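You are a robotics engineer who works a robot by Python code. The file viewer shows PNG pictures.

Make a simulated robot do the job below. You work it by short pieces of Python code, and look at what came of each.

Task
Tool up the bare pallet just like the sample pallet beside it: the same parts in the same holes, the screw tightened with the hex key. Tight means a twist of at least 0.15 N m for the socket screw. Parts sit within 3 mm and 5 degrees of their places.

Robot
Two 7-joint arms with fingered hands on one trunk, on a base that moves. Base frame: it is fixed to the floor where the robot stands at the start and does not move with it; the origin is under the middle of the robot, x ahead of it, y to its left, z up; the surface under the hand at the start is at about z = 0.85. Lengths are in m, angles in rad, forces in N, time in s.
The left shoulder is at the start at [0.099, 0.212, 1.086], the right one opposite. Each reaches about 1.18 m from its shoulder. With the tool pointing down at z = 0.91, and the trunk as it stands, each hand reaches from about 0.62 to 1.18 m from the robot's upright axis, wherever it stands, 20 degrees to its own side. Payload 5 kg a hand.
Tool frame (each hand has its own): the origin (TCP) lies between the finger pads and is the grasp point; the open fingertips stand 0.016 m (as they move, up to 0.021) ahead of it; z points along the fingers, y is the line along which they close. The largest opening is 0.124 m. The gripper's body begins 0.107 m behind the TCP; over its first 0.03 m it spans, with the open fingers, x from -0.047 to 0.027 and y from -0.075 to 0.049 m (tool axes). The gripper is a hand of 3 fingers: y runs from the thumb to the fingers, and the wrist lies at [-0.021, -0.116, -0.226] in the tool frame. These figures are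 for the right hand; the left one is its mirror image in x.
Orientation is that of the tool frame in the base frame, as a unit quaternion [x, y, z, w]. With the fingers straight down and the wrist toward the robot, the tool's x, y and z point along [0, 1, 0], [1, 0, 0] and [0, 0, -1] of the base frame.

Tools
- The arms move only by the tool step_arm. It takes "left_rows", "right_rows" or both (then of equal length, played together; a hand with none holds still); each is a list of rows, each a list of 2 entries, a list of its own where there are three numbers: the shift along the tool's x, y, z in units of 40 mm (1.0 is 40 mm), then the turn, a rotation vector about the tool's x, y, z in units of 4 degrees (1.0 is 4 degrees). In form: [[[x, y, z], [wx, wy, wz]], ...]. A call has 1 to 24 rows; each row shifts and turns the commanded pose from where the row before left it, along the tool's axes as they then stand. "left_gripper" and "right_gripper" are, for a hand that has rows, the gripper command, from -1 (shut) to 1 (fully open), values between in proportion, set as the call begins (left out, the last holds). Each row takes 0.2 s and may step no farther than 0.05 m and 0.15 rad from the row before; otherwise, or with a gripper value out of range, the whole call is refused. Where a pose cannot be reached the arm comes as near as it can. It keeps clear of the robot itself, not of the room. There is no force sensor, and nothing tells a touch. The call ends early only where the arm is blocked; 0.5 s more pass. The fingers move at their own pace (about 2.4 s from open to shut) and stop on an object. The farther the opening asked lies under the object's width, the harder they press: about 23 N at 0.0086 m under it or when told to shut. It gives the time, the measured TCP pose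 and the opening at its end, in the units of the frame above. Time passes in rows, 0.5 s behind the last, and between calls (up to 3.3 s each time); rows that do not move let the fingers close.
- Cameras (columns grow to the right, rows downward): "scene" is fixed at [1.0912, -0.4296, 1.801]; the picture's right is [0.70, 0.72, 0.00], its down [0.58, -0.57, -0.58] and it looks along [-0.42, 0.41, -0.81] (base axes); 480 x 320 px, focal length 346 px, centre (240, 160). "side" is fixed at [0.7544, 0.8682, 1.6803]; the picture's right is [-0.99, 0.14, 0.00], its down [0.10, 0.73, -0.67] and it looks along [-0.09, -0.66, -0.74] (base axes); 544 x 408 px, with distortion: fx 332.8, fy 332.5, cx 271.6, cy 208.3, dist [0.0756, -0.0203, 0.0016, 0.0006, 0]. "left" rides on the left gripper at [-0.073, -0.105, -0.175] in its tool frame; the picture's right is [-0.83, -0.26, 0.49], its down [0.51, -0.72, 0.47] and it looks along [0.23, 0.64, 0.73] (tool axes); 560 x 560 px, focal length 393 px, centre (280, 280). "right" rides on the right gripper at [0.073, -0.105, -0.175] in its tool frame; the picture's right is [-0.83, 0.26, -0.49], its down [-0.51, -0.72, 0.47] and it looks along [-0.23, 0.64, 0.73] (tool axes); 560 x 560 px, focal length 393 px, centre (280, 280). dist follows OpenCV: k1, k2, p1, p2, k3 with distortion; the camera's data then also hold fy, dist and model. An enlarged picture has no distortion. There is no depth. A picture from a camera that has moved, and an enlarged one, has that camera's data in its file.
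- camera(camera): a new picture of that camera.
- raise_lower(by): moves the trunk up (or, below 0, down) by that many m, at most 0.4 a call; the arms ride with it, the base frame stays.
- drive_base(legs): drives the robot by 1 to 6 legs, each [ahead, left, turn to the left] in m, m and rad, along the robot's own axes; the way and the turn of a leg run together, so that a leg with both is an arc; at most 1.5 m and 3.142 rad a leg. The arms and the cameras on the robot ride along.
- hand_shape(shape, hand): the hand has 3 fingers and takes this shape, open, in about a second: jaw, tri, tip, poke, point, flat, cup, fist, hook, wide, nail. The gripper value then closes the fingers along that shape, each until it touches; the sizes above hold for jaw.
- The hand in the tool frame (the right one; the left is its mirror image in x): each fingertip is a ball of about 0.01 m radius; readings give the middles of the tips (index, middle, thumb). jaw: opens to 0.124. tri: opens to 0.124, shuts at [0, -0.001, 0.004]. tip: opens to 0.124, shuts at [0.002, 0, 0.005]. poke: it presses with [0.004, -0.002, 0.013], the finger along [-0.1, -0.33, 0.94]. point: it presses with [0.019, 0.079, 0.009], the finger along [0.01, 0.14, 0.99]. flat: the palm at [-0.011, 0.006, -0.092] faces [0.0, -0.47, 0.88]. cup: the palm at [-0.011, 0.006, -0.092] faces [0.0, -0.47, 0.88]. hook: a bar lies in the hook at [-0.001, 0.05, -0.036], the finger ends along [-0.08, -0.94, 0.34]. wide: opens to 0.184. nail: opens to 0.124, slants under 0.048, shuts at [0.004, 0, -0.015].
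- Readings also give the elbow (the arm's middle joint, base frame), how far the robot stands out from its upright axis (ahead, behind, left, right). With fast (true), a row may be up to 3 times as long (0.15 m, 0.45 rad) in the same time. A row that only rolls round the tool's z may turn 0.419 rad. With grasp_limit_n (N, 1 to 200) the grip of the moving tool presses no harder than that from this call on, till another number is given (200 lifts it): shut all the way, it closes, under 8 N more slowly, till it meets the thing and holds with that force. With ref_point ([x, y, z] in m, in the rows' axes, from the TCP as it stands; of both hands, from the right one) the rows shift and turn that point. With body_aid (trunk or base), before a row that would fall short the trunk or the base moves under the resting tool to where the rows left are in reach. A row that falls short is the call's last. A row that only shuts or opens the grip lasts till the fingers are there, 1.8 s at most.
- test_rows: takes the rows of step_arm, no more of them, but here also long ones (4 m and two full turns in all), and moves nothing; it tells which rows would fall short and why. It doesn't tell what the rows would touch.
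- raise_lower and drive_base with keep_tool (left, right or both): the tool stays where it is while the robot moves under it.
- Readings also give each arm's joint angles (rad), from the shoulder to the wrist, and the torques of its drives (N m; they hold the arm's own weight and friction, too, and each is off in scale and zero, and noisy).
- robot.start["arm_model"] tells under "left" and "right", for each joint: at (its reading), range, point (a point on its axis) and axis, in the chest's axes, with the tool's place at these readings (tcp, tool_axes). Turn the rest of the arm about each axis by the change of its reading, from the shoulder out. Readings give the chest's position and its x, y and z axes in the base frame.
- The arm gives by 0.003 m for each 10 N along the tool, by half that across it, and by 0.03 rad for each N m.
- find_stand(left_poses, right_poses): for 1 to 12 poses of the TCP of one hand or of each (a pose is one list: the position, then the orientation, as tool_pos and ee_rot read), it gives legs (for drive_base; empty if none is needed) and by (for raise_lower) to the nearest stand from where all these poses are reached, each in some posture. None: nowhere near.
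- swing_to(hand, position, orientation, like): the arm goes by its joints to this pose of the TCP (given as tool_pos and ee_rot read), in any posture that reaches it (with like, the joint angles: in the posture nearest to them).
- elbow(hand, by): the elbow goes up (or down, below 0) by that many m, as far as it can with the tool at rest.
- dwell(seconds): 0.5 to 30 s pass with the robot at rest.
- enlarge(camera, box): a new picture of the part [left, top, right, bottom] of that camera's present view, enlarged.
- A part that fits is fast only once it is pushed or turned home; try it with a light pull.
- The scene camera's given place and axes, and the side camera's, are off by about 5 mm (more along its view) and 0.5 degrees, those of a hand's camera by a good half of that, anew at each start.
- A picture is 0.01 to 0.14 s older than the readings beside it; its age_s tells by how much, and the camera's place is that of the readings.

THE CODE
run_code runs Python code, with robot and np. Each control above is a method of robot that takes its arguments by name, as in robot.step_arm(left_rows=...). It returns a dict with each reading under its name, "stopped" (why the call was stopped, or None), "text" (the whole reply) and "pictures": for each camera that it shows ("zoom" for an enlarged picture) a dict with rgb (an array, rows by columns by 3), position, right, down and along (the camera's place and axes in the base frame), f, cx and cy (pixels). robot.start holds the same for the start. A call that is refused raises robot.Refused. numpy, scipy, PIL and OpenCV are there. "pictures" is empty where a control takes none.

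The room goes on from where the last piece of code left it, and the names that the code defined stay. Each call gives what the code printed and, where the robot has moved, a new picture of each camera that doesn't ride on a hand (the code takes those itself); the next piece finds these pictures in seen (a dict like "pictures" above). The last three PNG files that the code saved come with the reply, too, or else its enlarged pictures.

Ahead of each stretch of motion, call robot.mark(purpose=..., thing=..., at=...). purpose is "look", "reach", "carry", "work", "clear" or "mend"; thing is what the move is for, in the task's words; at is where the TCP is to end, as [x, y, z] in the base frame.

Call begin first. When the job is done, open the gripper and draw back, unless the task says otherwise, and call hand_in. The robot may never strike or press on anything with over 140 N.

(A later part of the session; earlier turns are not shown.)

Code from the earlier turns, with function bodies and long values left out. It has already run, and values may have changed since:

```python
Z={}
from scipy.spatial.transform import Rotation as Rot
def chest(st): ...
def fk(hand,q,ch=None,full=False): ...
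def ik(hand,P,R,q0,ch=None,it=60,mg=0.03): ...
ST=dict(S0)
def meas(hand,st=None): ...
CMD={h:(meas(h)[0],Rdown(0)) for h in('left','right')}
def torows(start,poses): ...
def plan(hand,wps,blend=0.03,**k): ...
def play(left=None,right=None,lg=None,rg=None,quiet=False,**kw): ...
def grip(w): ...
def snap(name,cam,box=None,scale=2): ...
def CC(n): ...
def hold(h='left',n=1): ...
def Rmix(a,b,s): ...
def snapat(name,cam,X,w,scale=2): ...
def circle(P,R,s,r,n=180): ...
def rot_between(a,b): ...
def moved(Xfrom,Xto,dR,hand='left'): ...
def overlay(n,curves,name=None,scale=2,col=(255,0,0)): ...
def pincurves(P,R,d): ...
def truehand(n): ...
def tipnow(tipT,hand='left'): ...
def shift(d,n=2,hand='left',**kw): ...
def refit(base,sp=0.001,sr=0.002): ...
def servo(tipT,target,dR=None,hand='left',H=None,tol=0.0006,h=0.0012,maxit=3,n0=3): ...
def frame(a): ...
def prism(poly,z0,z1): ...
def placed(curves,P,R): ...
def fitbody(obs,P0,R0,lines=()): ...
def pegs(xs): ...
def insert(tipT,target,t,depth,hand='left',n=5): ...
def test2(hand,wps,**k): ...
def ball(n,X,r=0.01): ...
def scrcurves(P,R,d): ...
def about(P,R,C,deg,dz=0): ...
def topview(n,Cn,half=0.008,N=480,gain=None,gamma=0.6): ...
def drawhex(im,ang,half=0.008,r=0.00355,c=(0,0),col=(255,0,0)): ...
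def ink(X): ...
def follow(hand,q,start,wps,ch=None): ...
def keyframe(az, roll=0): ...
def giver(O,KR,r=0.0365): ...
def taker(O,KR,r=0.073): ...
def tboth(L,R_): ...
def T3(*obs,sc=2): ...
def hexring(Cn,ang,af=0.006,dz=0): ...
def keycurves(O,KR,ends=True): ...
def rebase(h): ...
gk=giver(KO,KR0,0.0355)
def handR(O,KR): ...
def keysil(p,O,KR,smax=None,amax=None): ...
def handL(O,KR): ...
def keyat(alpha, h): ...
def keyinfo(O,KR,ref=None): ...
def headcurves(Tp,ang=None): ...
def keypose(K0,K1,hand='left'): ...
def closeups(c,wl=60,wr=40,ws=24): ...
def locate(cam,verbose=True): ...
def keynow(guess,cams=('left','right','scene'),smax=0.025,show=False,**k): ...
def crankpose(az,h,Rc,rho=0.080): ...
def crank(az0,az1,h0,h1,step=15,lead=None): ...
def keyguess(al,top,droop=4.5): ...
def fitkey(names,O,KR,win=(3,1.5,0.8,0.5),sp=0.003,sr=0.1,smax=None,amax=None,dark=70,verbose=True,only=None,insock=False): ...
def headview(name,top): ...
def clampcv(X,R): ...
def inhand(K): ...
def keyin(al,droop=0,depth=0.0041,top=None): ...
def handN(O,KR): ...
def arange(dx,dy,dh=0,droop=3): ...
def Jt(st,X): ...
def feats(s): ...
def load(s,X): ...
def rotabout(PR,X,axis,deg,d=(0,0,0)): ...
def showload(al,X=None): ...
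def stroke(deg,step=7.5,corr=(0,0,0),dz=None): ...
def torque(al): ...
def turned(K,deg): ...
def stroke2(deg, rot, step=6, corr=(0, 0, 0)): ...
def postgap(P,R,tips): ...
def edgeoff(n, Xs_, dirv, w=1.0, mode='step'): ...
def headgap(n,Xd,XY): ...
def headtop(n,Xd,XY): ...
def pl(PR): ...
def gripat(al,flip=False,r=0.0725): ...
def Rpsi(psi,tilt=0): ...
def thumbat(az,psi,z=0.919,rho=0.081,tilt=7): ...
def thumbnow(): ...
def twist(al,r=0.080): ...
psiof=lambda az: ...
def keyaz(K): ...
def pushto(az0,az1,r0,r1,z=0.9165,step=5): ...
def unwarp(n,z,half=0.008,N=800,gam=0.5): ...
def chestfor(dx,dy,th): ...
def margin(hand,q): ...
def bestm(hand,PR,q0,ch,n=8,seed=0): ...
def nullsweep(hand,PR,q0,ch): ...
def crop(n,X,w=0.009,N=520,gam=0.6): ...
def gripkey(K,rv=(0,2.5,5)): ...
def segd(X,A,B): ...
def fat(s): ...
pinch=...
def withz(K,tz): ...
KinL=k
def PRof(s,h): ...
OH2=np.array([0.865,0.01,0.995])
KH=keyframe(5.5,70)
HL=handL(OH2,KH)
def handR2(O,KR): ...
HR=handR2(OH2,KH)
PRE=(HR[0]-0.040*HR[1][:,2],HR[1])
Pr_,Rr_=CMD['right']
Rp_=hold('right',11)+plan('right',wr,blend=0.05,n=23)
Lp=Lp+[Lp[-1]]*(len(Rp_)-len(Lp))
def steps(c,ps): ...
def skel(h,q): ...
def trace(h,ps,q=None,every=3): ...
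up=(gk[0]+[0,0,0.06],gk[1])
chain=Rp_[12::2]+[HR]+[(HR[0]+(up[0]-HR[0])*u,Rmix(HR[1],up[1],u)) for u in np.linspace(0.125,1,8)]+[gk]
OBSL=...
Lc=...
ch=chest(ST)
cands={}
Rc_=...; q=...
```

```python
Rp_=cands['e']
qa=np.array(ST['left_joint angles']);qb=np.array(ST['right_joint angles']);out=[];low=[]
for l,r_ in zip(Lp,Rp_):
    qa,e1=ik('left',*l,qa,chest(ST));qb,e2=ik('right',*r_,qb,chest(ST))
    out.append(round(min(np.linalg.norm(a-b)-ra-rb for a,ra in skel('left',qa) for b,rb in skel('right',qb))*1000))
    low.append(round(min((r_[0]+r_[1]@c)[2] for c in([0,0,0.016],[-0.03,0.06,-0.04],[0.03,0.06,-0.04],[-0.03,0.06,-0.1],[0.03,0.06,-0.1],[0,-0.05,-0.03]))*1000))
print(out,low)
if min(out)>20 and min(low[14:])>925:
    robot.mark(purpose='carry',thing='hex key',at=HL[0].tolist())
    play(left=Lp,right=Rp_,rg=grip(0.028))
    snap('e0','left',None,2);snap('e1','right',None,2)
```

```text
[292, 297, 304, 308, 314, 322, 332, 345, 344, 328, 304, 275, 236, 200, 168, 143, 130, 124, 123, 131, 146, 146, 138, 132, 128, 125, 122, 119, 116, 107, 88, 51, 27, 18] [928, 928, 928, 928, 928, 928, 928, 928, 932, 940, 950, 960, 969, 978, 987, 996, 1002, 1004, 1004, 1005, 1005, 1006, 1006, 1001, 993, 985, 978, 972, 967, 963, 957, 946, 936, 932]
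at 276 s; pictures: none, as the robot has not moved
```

```python
robot.mark(purpose='carry',thing='hex key',at=HL[0].tolist())
play(left=Lp,right=Rp_,rg=grip(0.028))
snap('e0','left',None,2);snap('e1','right',None,2)
```

```text
left [0.9394 0.0157 0.9984] psi -87.1 err mm [ 0.5 -0.7  1. ] deg [-0.03  0.23  0.27] grip 0.0015
   tips [[-9.0, 10.4, 5.1], [15.0, 8.3, 5.1], [-0.4, -10.3, 2.8]] q [2.152, 0.714, -1.3, 1.234, 2.292, -1.253, -1.059]
right [ 0.9049 -0.0308  0.9928] psi -154.2 err mm [ 0.9 -0.3  0.7] deg [-0.08 -0.21 -0.32] grip 0.0285
   tips [[8.1, 23.2, 5.1], [-15.9, 24.0, 5.0], [-0.2, -25.0, 3.1]] q [1.766, 0.417, -0.803, 1.433, -1.389, 1.426, -0.805]
at 285 s; pictures: scene, side, e0.png, e1.png
```

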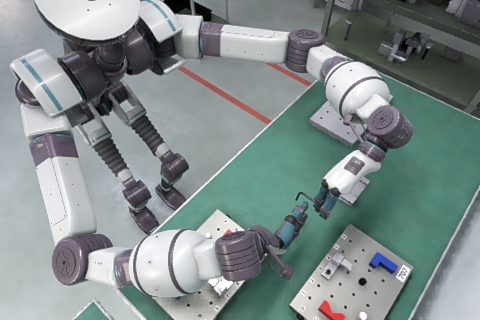

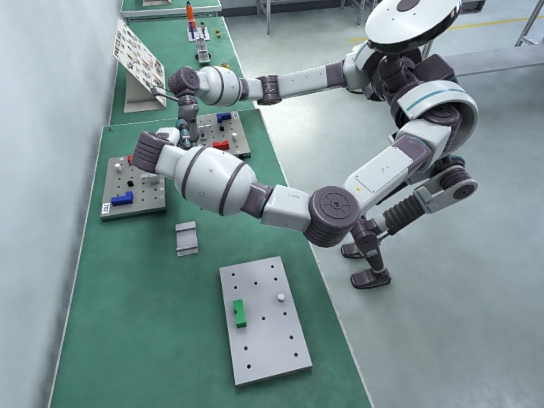

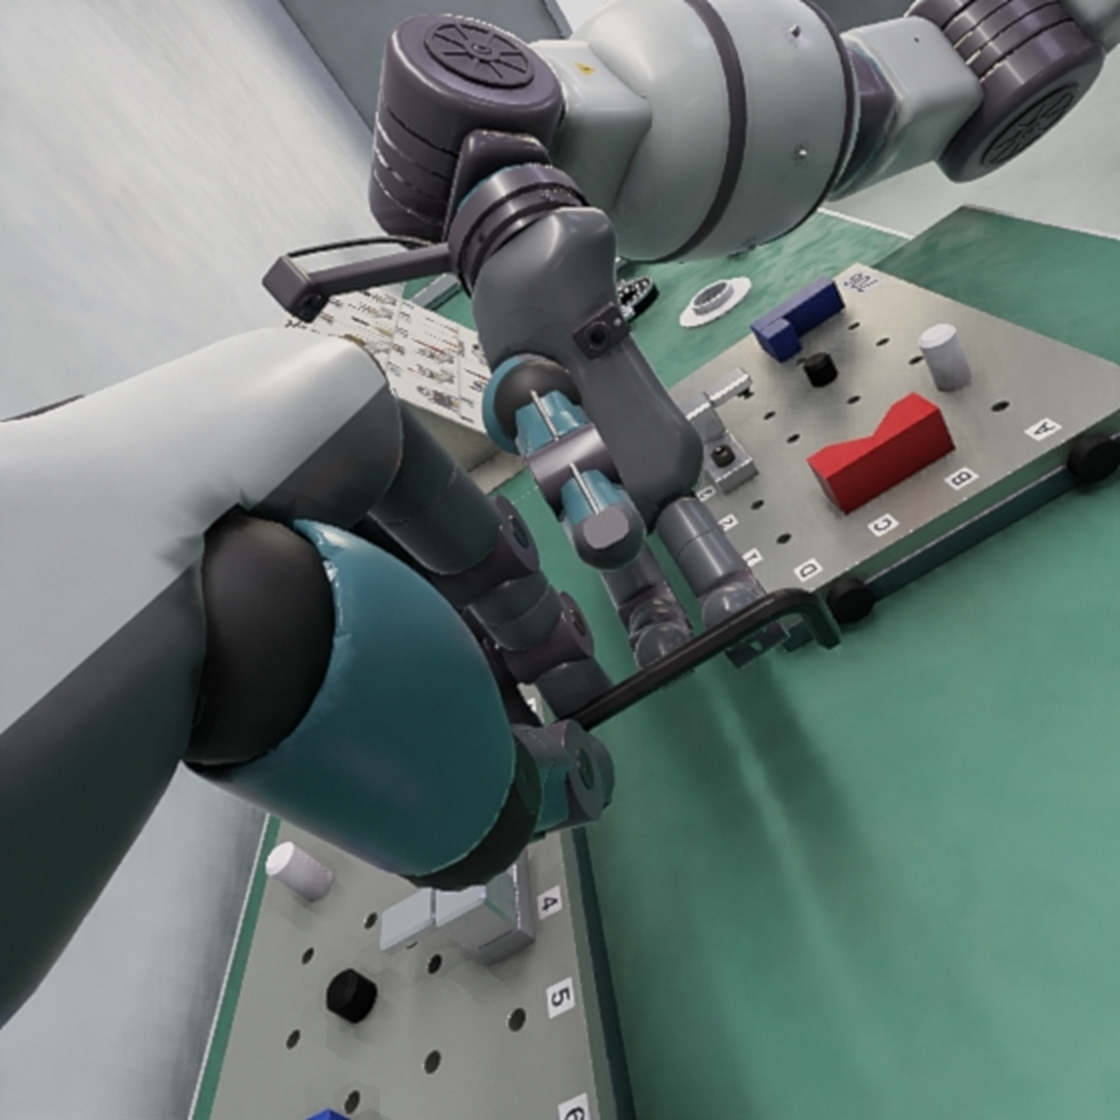

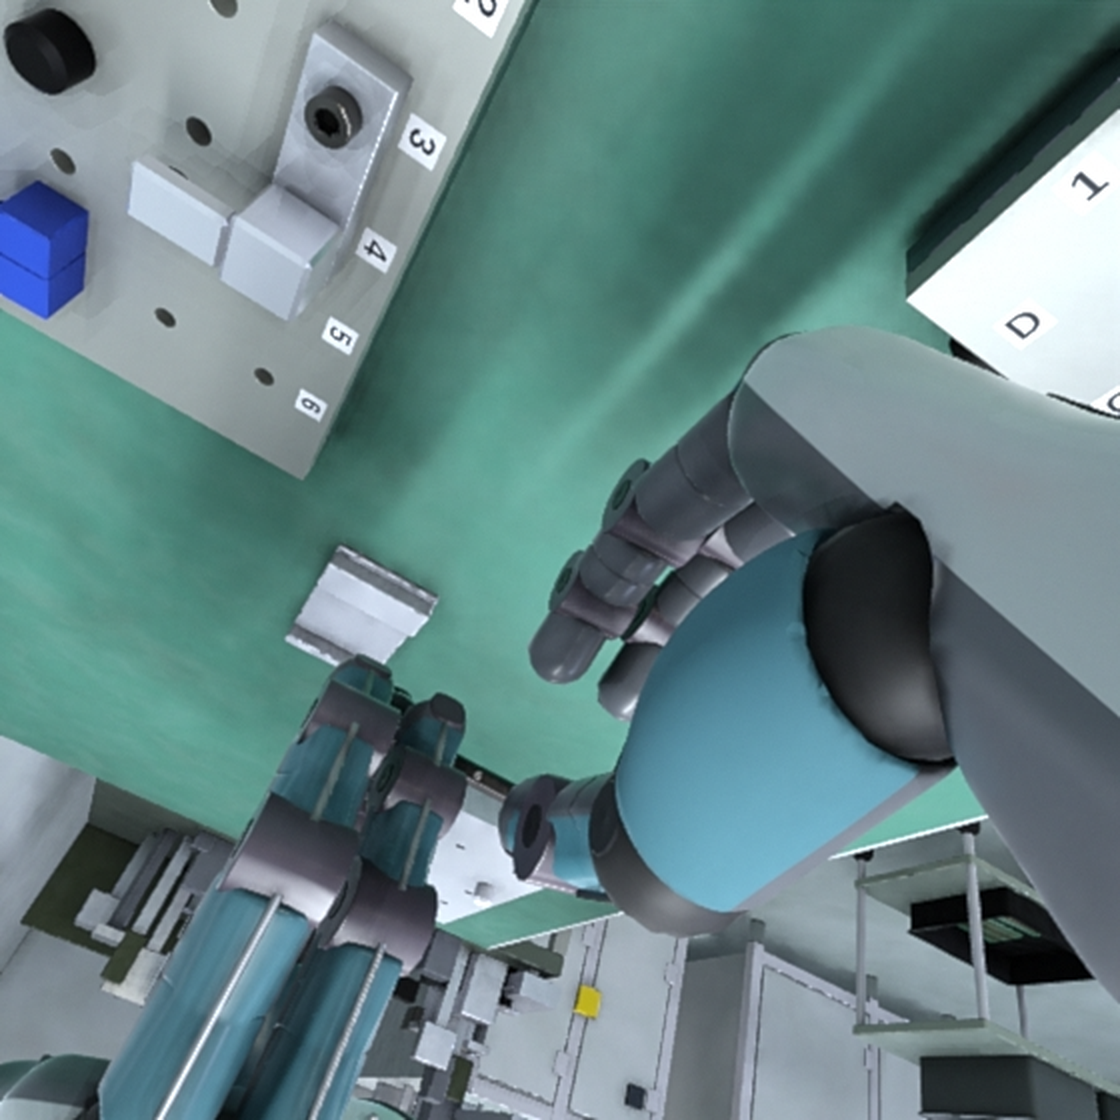

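```python
locate('left')
HLt=truehand(locate('left',False));Kg=(HLt[0]+HLt[1]@KinL[0],HLt[1]@KinL[1])
c=OH2+0.035*KH[:,0]-[0,0.015,0]
snapat('e2','left',c,220,0);snapat('e3','scene',c,56,0);snapat('e4','right',OH2+0.04*KH[:,0],130,0)
Kh=fitkey(['e2','e3'],*Kg,win=(2,1,0.6,0.5),amax=0.055);k=inhand(Kh);print(pinch(k),(Kh[0]-OH2)*1000)
Pm_,Rm_=meas('right');tipsR=[Pm_+Rm_@np.array(t) for t in ST['right_fingertips']]
def ring(n,X,r=0.01):
    d=X-CC(n)['position'];d/=np.linalg.norm(d);u=np.cross(d,[0,0,1.]);u/=np.linalg.norm(u);return circle(X,np.c_[u,np.cross(d,u),d],0,r)
for n in('e2','e3','e4'):overlay(n,keycurves(*Kh)+[ring(n,t) for t in tipsR],name=n)
```

```text
left 8 holes rms 0.43 [-0.85 -0.12 -0.74  0.51  0.63  1.66]
[('e2', 68), ('e3', 75)] med res mm 0.05 shift [-0.5   0.83  1.42] rot [-1.12  0.68 -0.61] thin [0.22 0.11]
corner in hand [-74.6   1.7   1.4] rot [-1.9 -0.2 -2.5] hand-cmd [-0.2 -0.2  0.9]
[[-8.0, -1.1, 1.6], [0.0, -1.5, 1.7], [16.0, -2.1, 1.7]] [-0.6354  0.3905  2.3555]
at 285 s; pictures: e2.png, e3.png, e4.png
```

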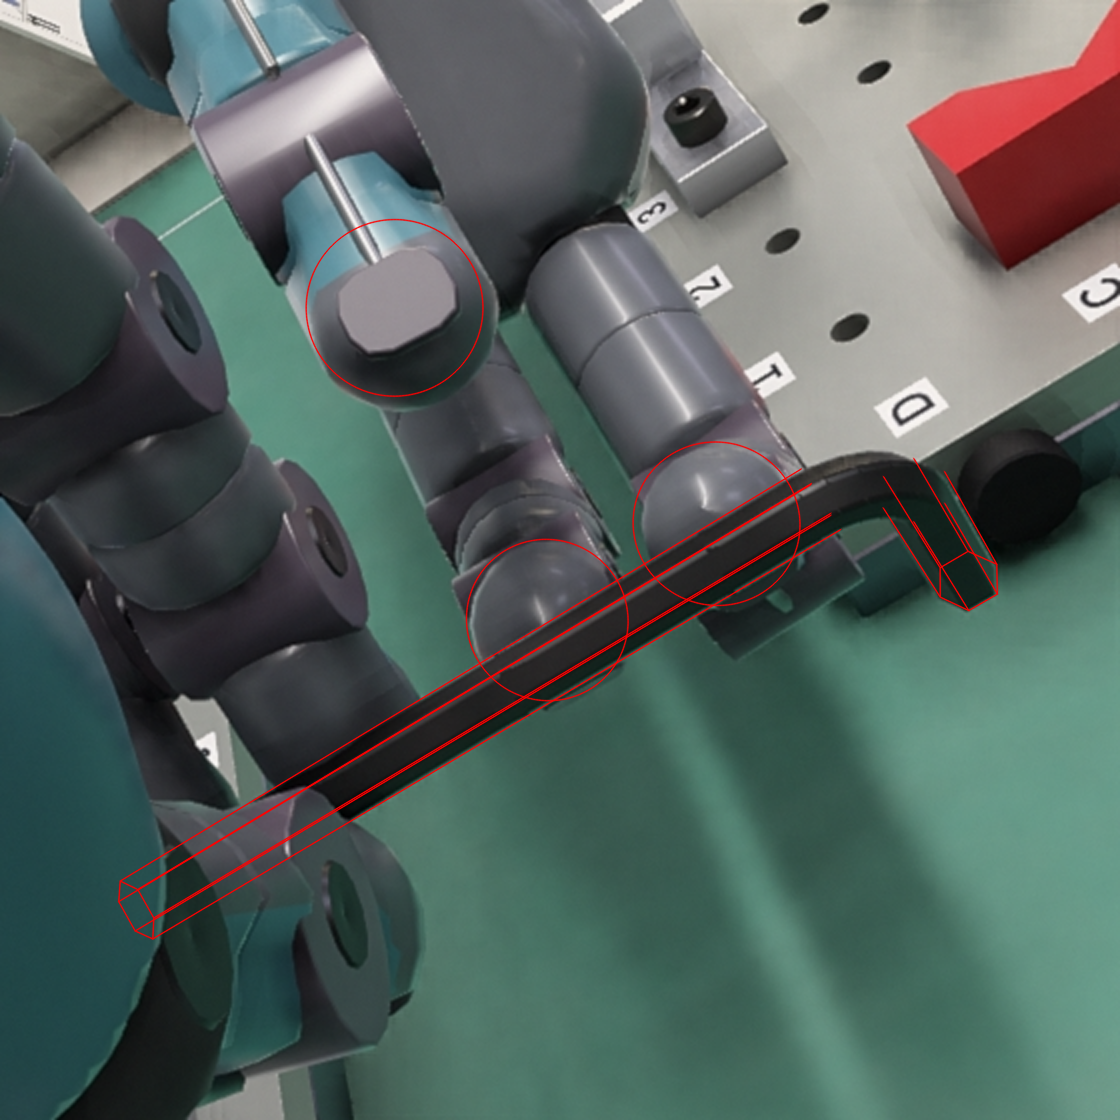

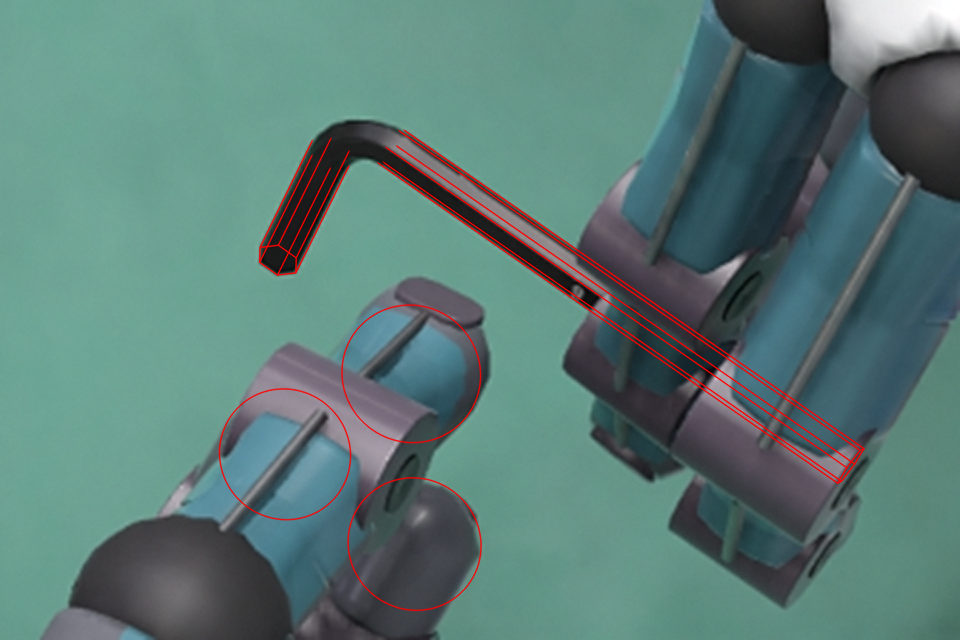

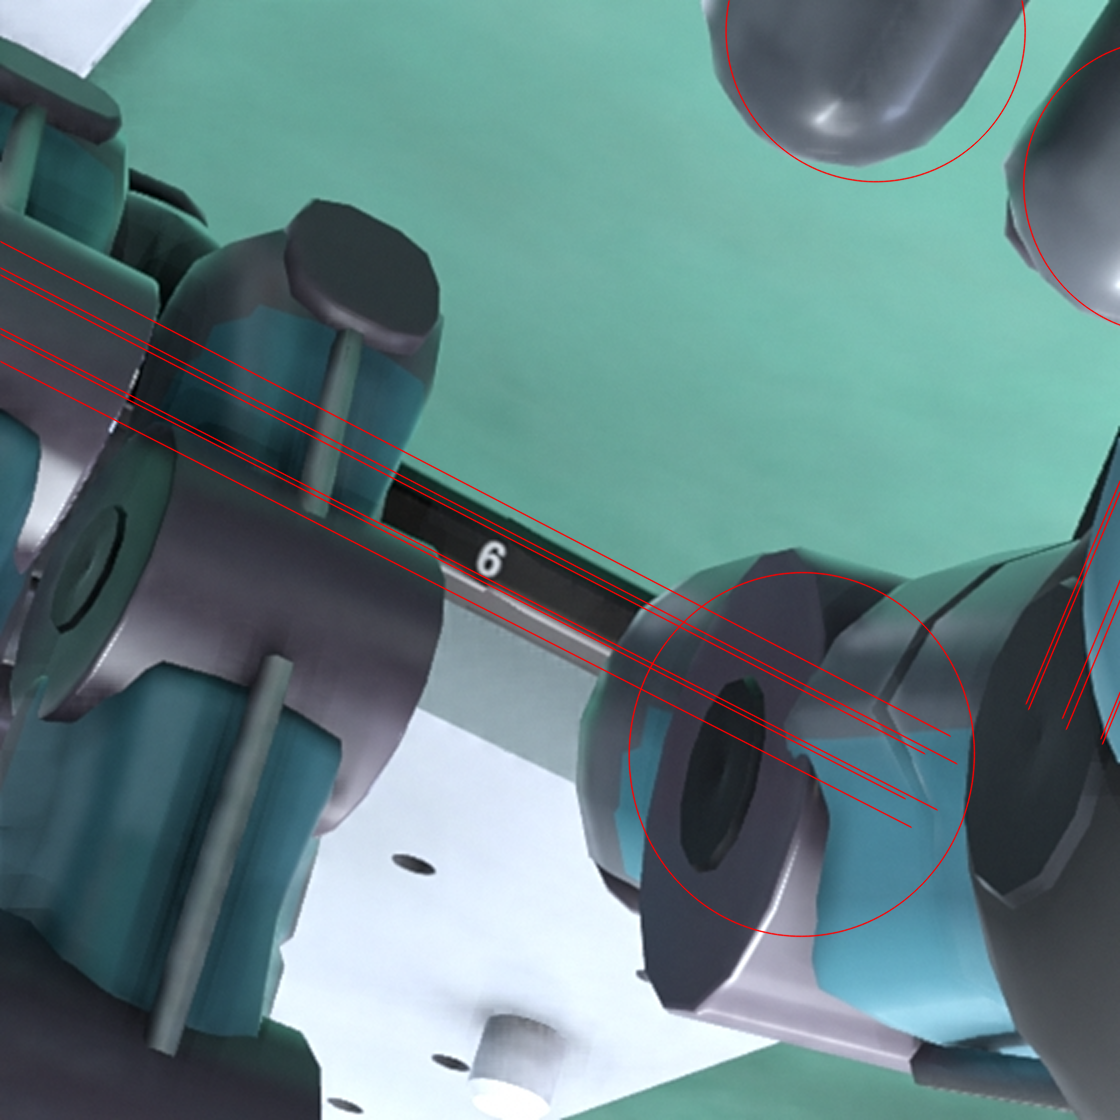

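```python
tg=handR2(*Kh);tg=(tg[0]-np.array([0.0007,0.0003,0.0]),tg[1]);print((tg[0]-HR[0])*1000,Rot.from_matrix(tg[1]@HR[1].T).as_rotvec(degrees=True))
robot.mark(purpose='reach',thing='hex key',at=tg[0].tolist())
play(right=plan('right',[(tg[0]-0.018*tg[1][:,2],tg[1]),tg],blend=0.005,n=6),rg=grip(0.020))
locate('left')
c=OH2+0.035*KH[:,0]
snapat('e5','left',c,220,0);snapat('e6','scene',c,56,0);snapat('e7','right',OH2+0.04*KH[:,0],150,0)
Kh2=fitkey(['e5','e6'],*Kh,win=(1,0.6,0.5),amax=0.055)
Pm_,Rm_=meas('right');tipsR=[Pm_+Rm_@np.array(t) for t in ST['right_fingertips']]
kr=(Rm_.T@(Kh2[0]-Pm_),Rm_.T@Kh2[1]);print('key in right hand',kr[0]*1000,pinch(kr))
for n in('e5','e6','e7'):overlay(n,keycurves(*Kh2)+[ring(n,t) for t in tipsR],name=n)
```

```text
[-1.3806 -0.2101  1.9342] [-1.1506  0.7135 -0.3857]
right [0.8996 0.0082 0.9946] psi -143.1 err mm [ 0.8 -0.9  0.6] deg [ 0.22  0.   -0.1 ] grip 0.0214
   tips [[7.9, 16.6, 3.4], [-15.1, 16.4, 3.8], [1.5, -14.1, 1.9]] q [1.785, 0.368, -0.833, 1.431, -1.417, 1.407, -0.747]
left 9 holes rms 0.51 [-0.8  -0.32 -0.9   0.43  0.41  1.56]
[('e5', 67), ('e6', 48)] med res mm 0.04 shift [ 0.23 -0.62 -2.52] rot [ 0.09 -1.86  0.54] thin [0.14 0.15]
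key in right hand [-34.7309   0.6498   4.5849] [[-8.0, -0.6, 4.9], [0.0, -1.0, 5.0], [16.0, -1.7, 5.2]]
at 286 s; pictures: scene, side, e5.png, e6.png, e7.png
```

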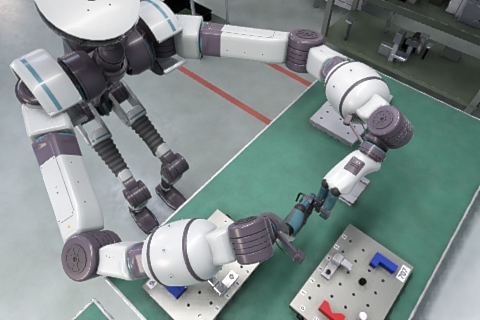

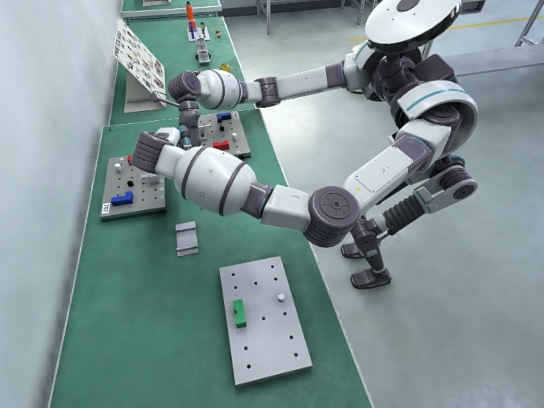

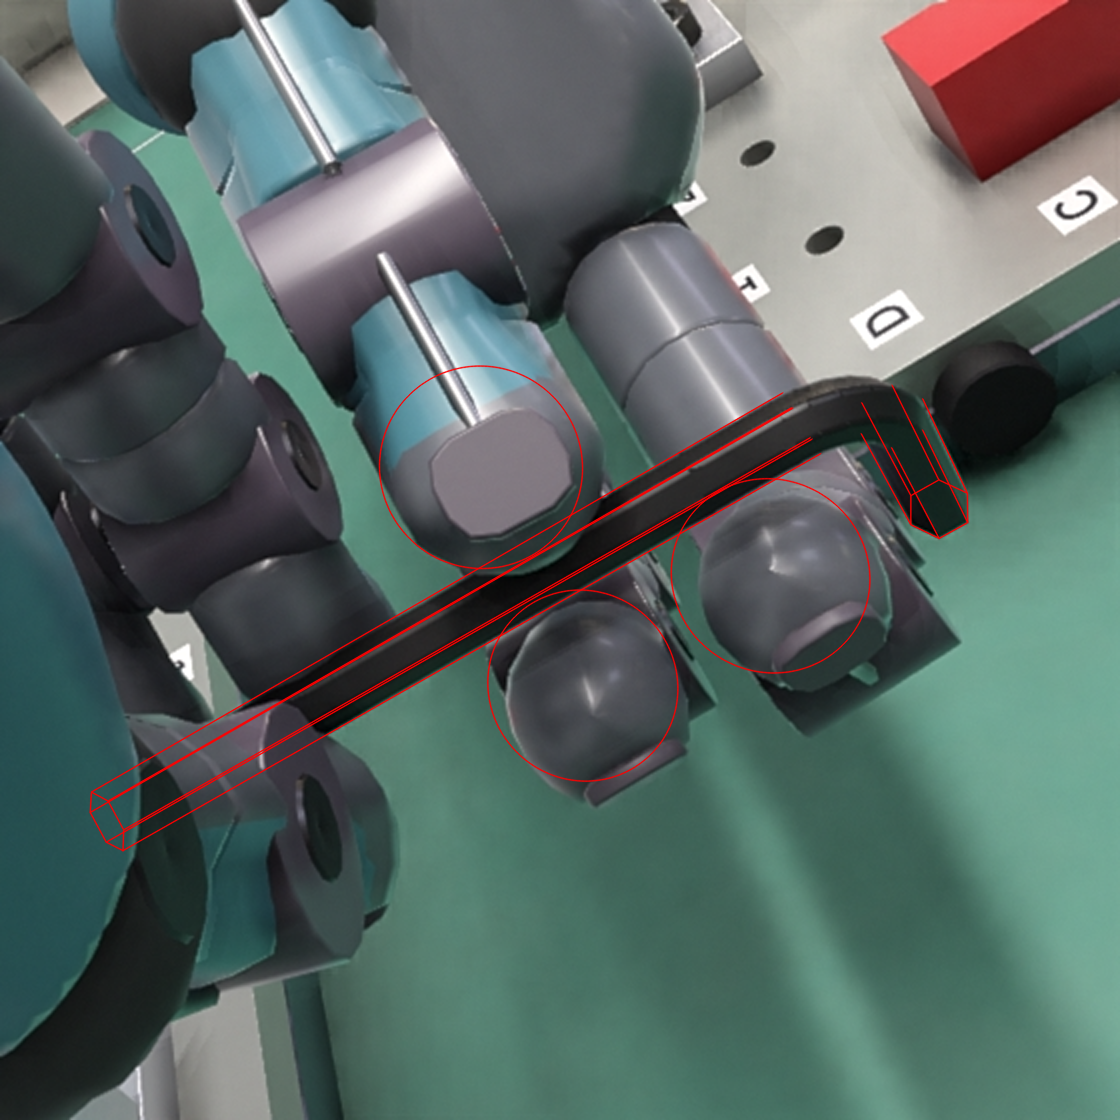

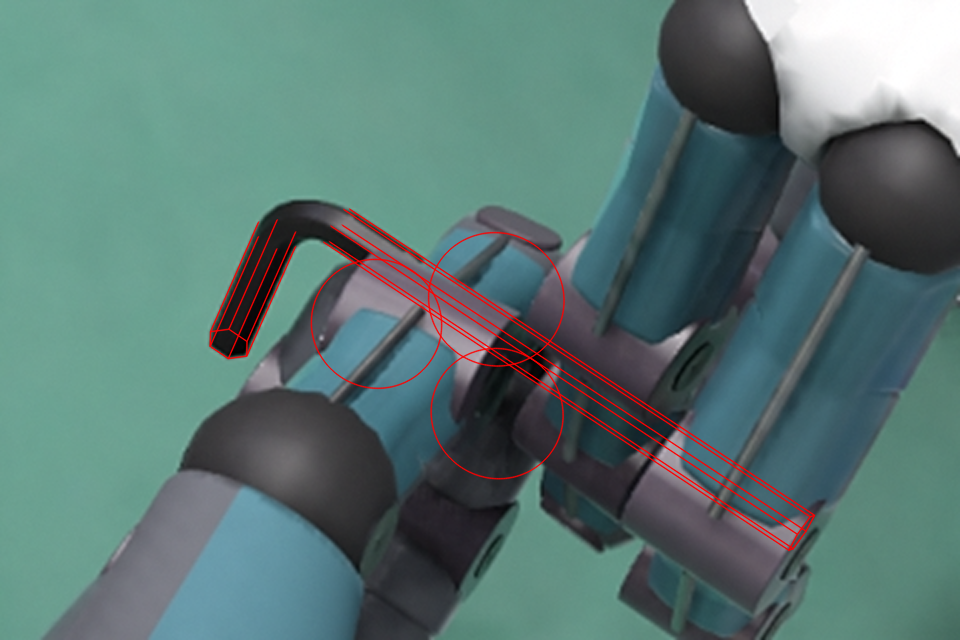

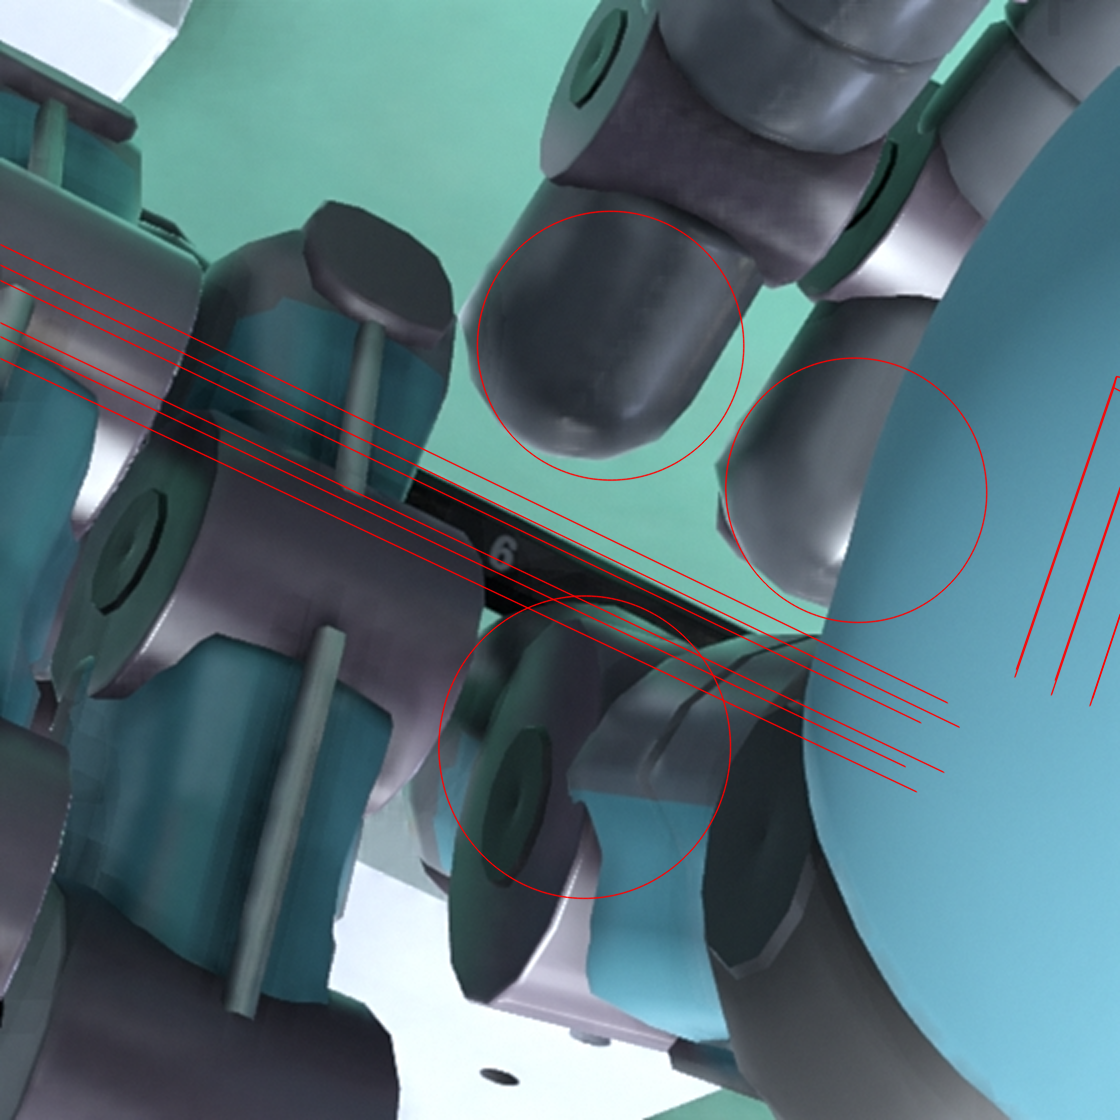

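```python
robot.mark(purpose='reach',thing='hex key',at=CMD['right'][0].tolist())
play(right=hold('right',1),rg=-1,grasp_limit_n=8)
locate('left',False)
snapat('e8','left',c,220,0);snapat('e9','scene',c,56,0);snapat('e10','right',OH2+0.04*KH[:,0],150,0)
Kh3=fitkey(['e8','e9'],*Kh2,win=(2,1,0.6,0.5),amax=0.055)
Pm_,Rm_=meas('right');tipsR=[Pm_+Rm_@np.array(t) for t in ST['right_fingertips']]
kr=(Rm_.T@(Kh3[0]-Pm_),Rm_.T@Kh3[1]);print('key in right hand',kr[0]*1000,pinch(kr),Rot.from_matrix(kr[1]).as_rotvec(degrees=True))
for n in('e8','e9','e10'):overlay(n,keycurves(*Kh3)+[ring(n,t) for t in tipsR],name=n)
```

```text
right [0.8993 0.0086 0.9945] psi -141.6 err mm [ 0.5 -0.5  0.5] deg [ 0.22 -0.08 -0.02] grip 0.0072
   tips [[8.3, 7.7, 3.9], [-15.2, 5.9, 5.1], [-0.1, -17.2, 2.8]] q [1.785, 0.368, -0.833, 1.431, -1.417, 1.407, -0.747]
[('e8', 36), ('e9', 27)] med res mm 0.05 shift [-0.13 -0.67  0.73] rot [-6.6   1.27 -2.86] thin [0.03 0.11]
key in right hand [-34.6666  -0.2133   3.5403] [[-8.0, -0.6, 2.5], [0.0, -0.7, 2.2], [16.0, -0.9, 1.6]] [-26.6126   2.3587  -0.2267]
at 288 s; pictures: scene, side, e8.png, e9.png, e10.png
```

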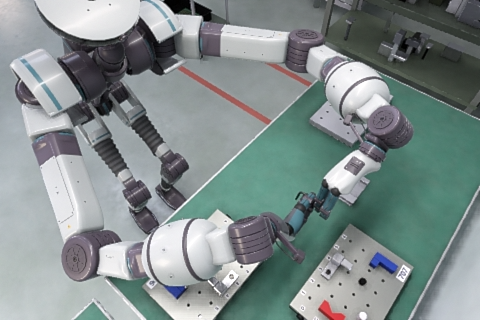

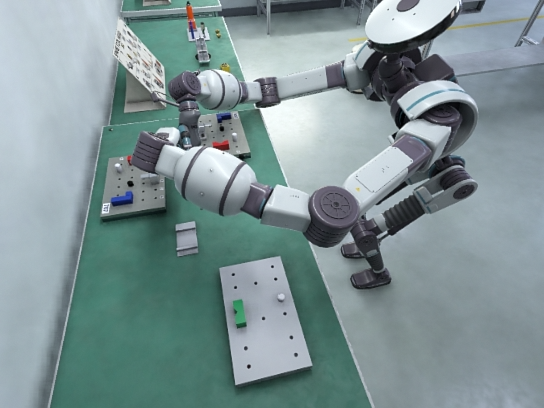

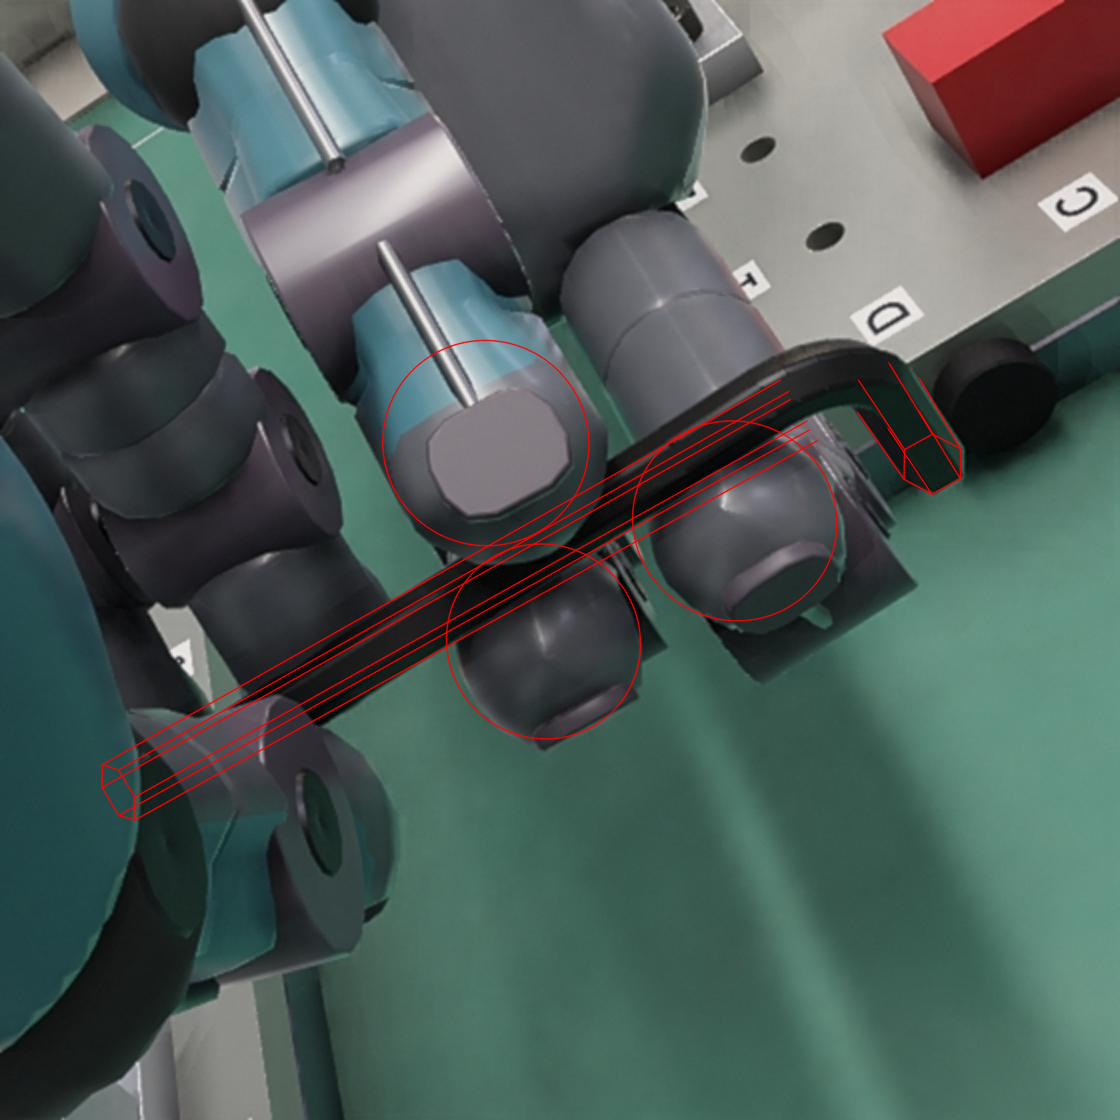

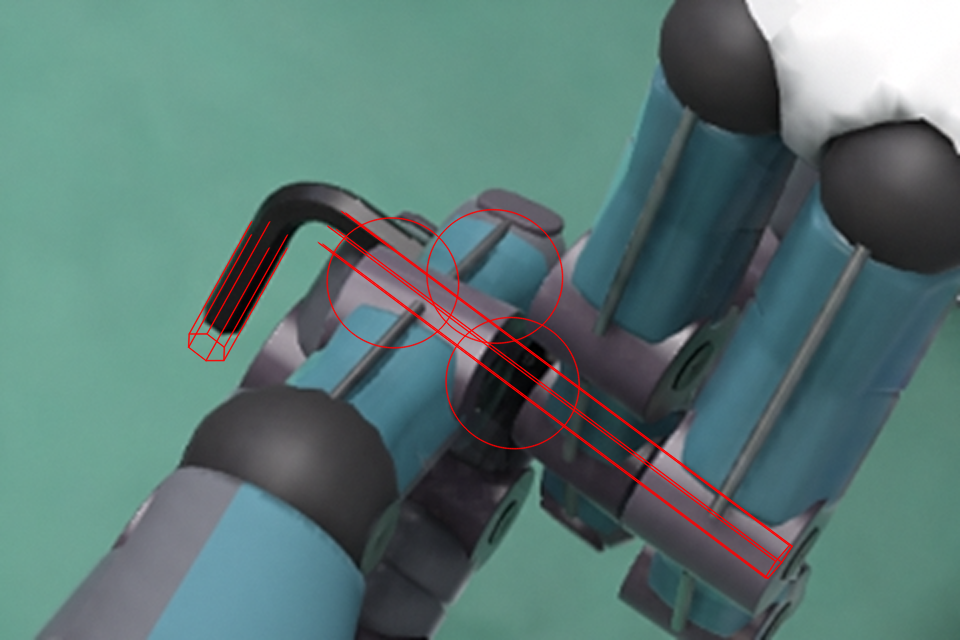

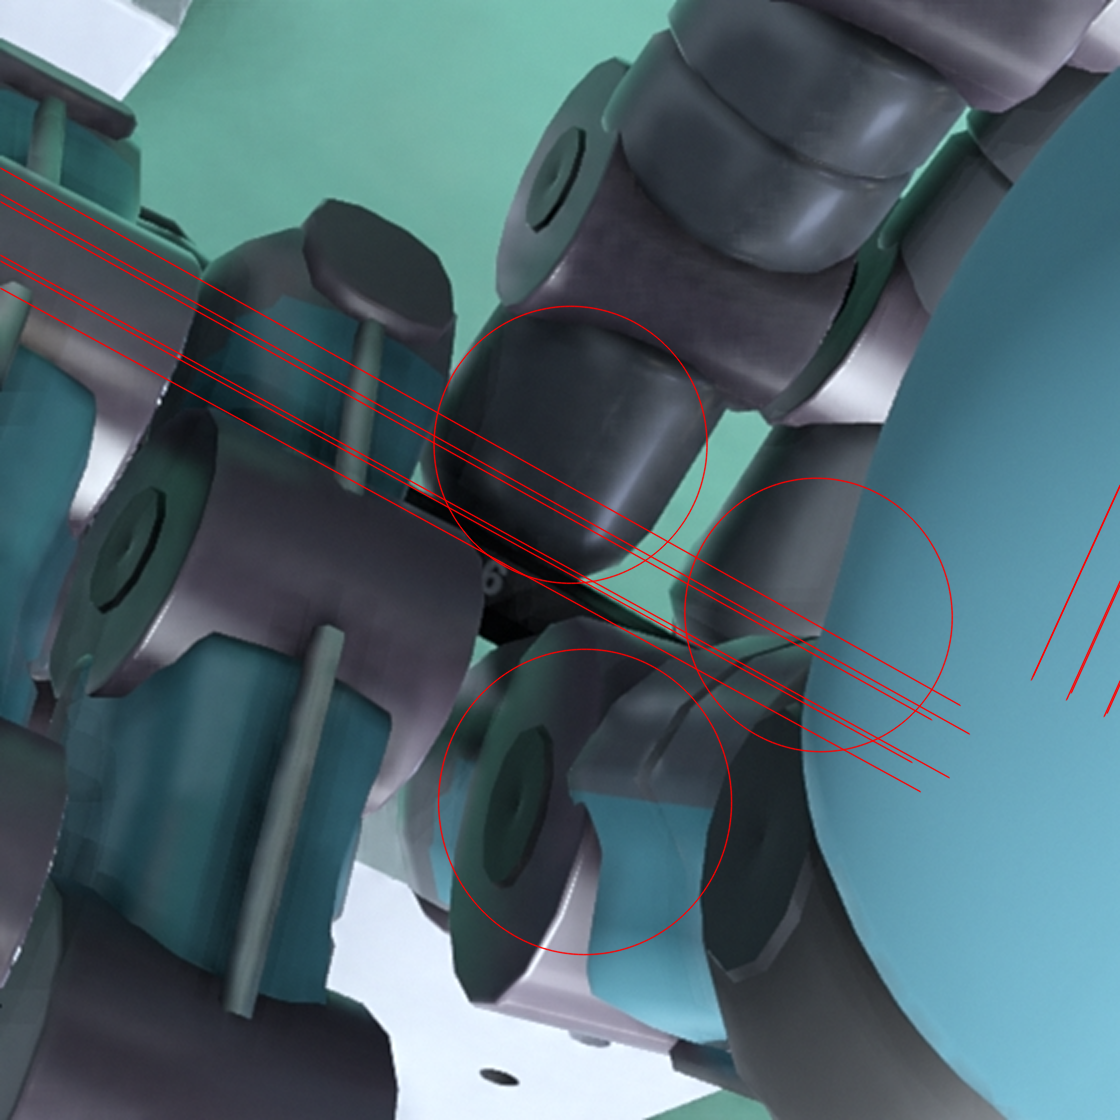

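```python
play(right=hold('right',2),rg=-1)
locate('left',False)
snapat('e8','left',c,220,0);snapat('e9','scene',c,56,0);snapat('e10','right',OH2+0.04*KH[:,0],150,0)
piv=Kh2[0]+0.072*Kh2[1][:,0];dR=Rot.from_rotvec(np.array([-0.096,0.995,0])*np.radians(4.5)).as_matrix()
Kh3=fitkey(['e8','e9'],piv+dR@(Kh2[0]-piv),dR@Kh2[1],win=(2,1,0.6,0.5),amax=0.06)
Pm_,Rm_=meas('right');tipsR=[Pm_+Rm_@np.array(t) for t in ST['right_fingertips']]
kr=(Rm_.T@(Kh3[0]-Pm_),Rm_.T@Kh3[1]);print('key in right hand',kr[0]*1000,pinch(kr),Rot.from_matrix(kr[1]).as_rotvec(degrees=True))
for n in('e8','e9','e10'):overlay(n,keycurves(*Kh3)+[ring(n,t) for t in tipsR],name=n)
```

```text
right [0.8993 0.0085 0.9945] psi -141.7 err mm [ 0.5 -0.6  0.5] deg [ 0.22 -0.08 -0.18] grip 0.0064
   tips [[8.3, 7.7, 3.9], [-15.2, 5.9, 5.1], [-0.1, -17.2, 2.8]] q [1.785, 0.368, -0.833, 1.433, -1.417, 1.407, -0.747]
[('e8', 55), ('e9', 45)] med res mm 0.04 shift [0.08 0.22 0.37] rot [-1.12 -0.26 -0.09] thin [0.14 0.13]
key in right hand [-34.4061  -5.5235   4.3139] [[-8.0, -4.7, 4.6], [0.0, -4.4, 4.7], [16.0, -3.9, 4.9]] [-21.3291  -0.9966   1.6451]
at 289 s; pictures: scene, side, e8.png, e9.png, e10.png
```

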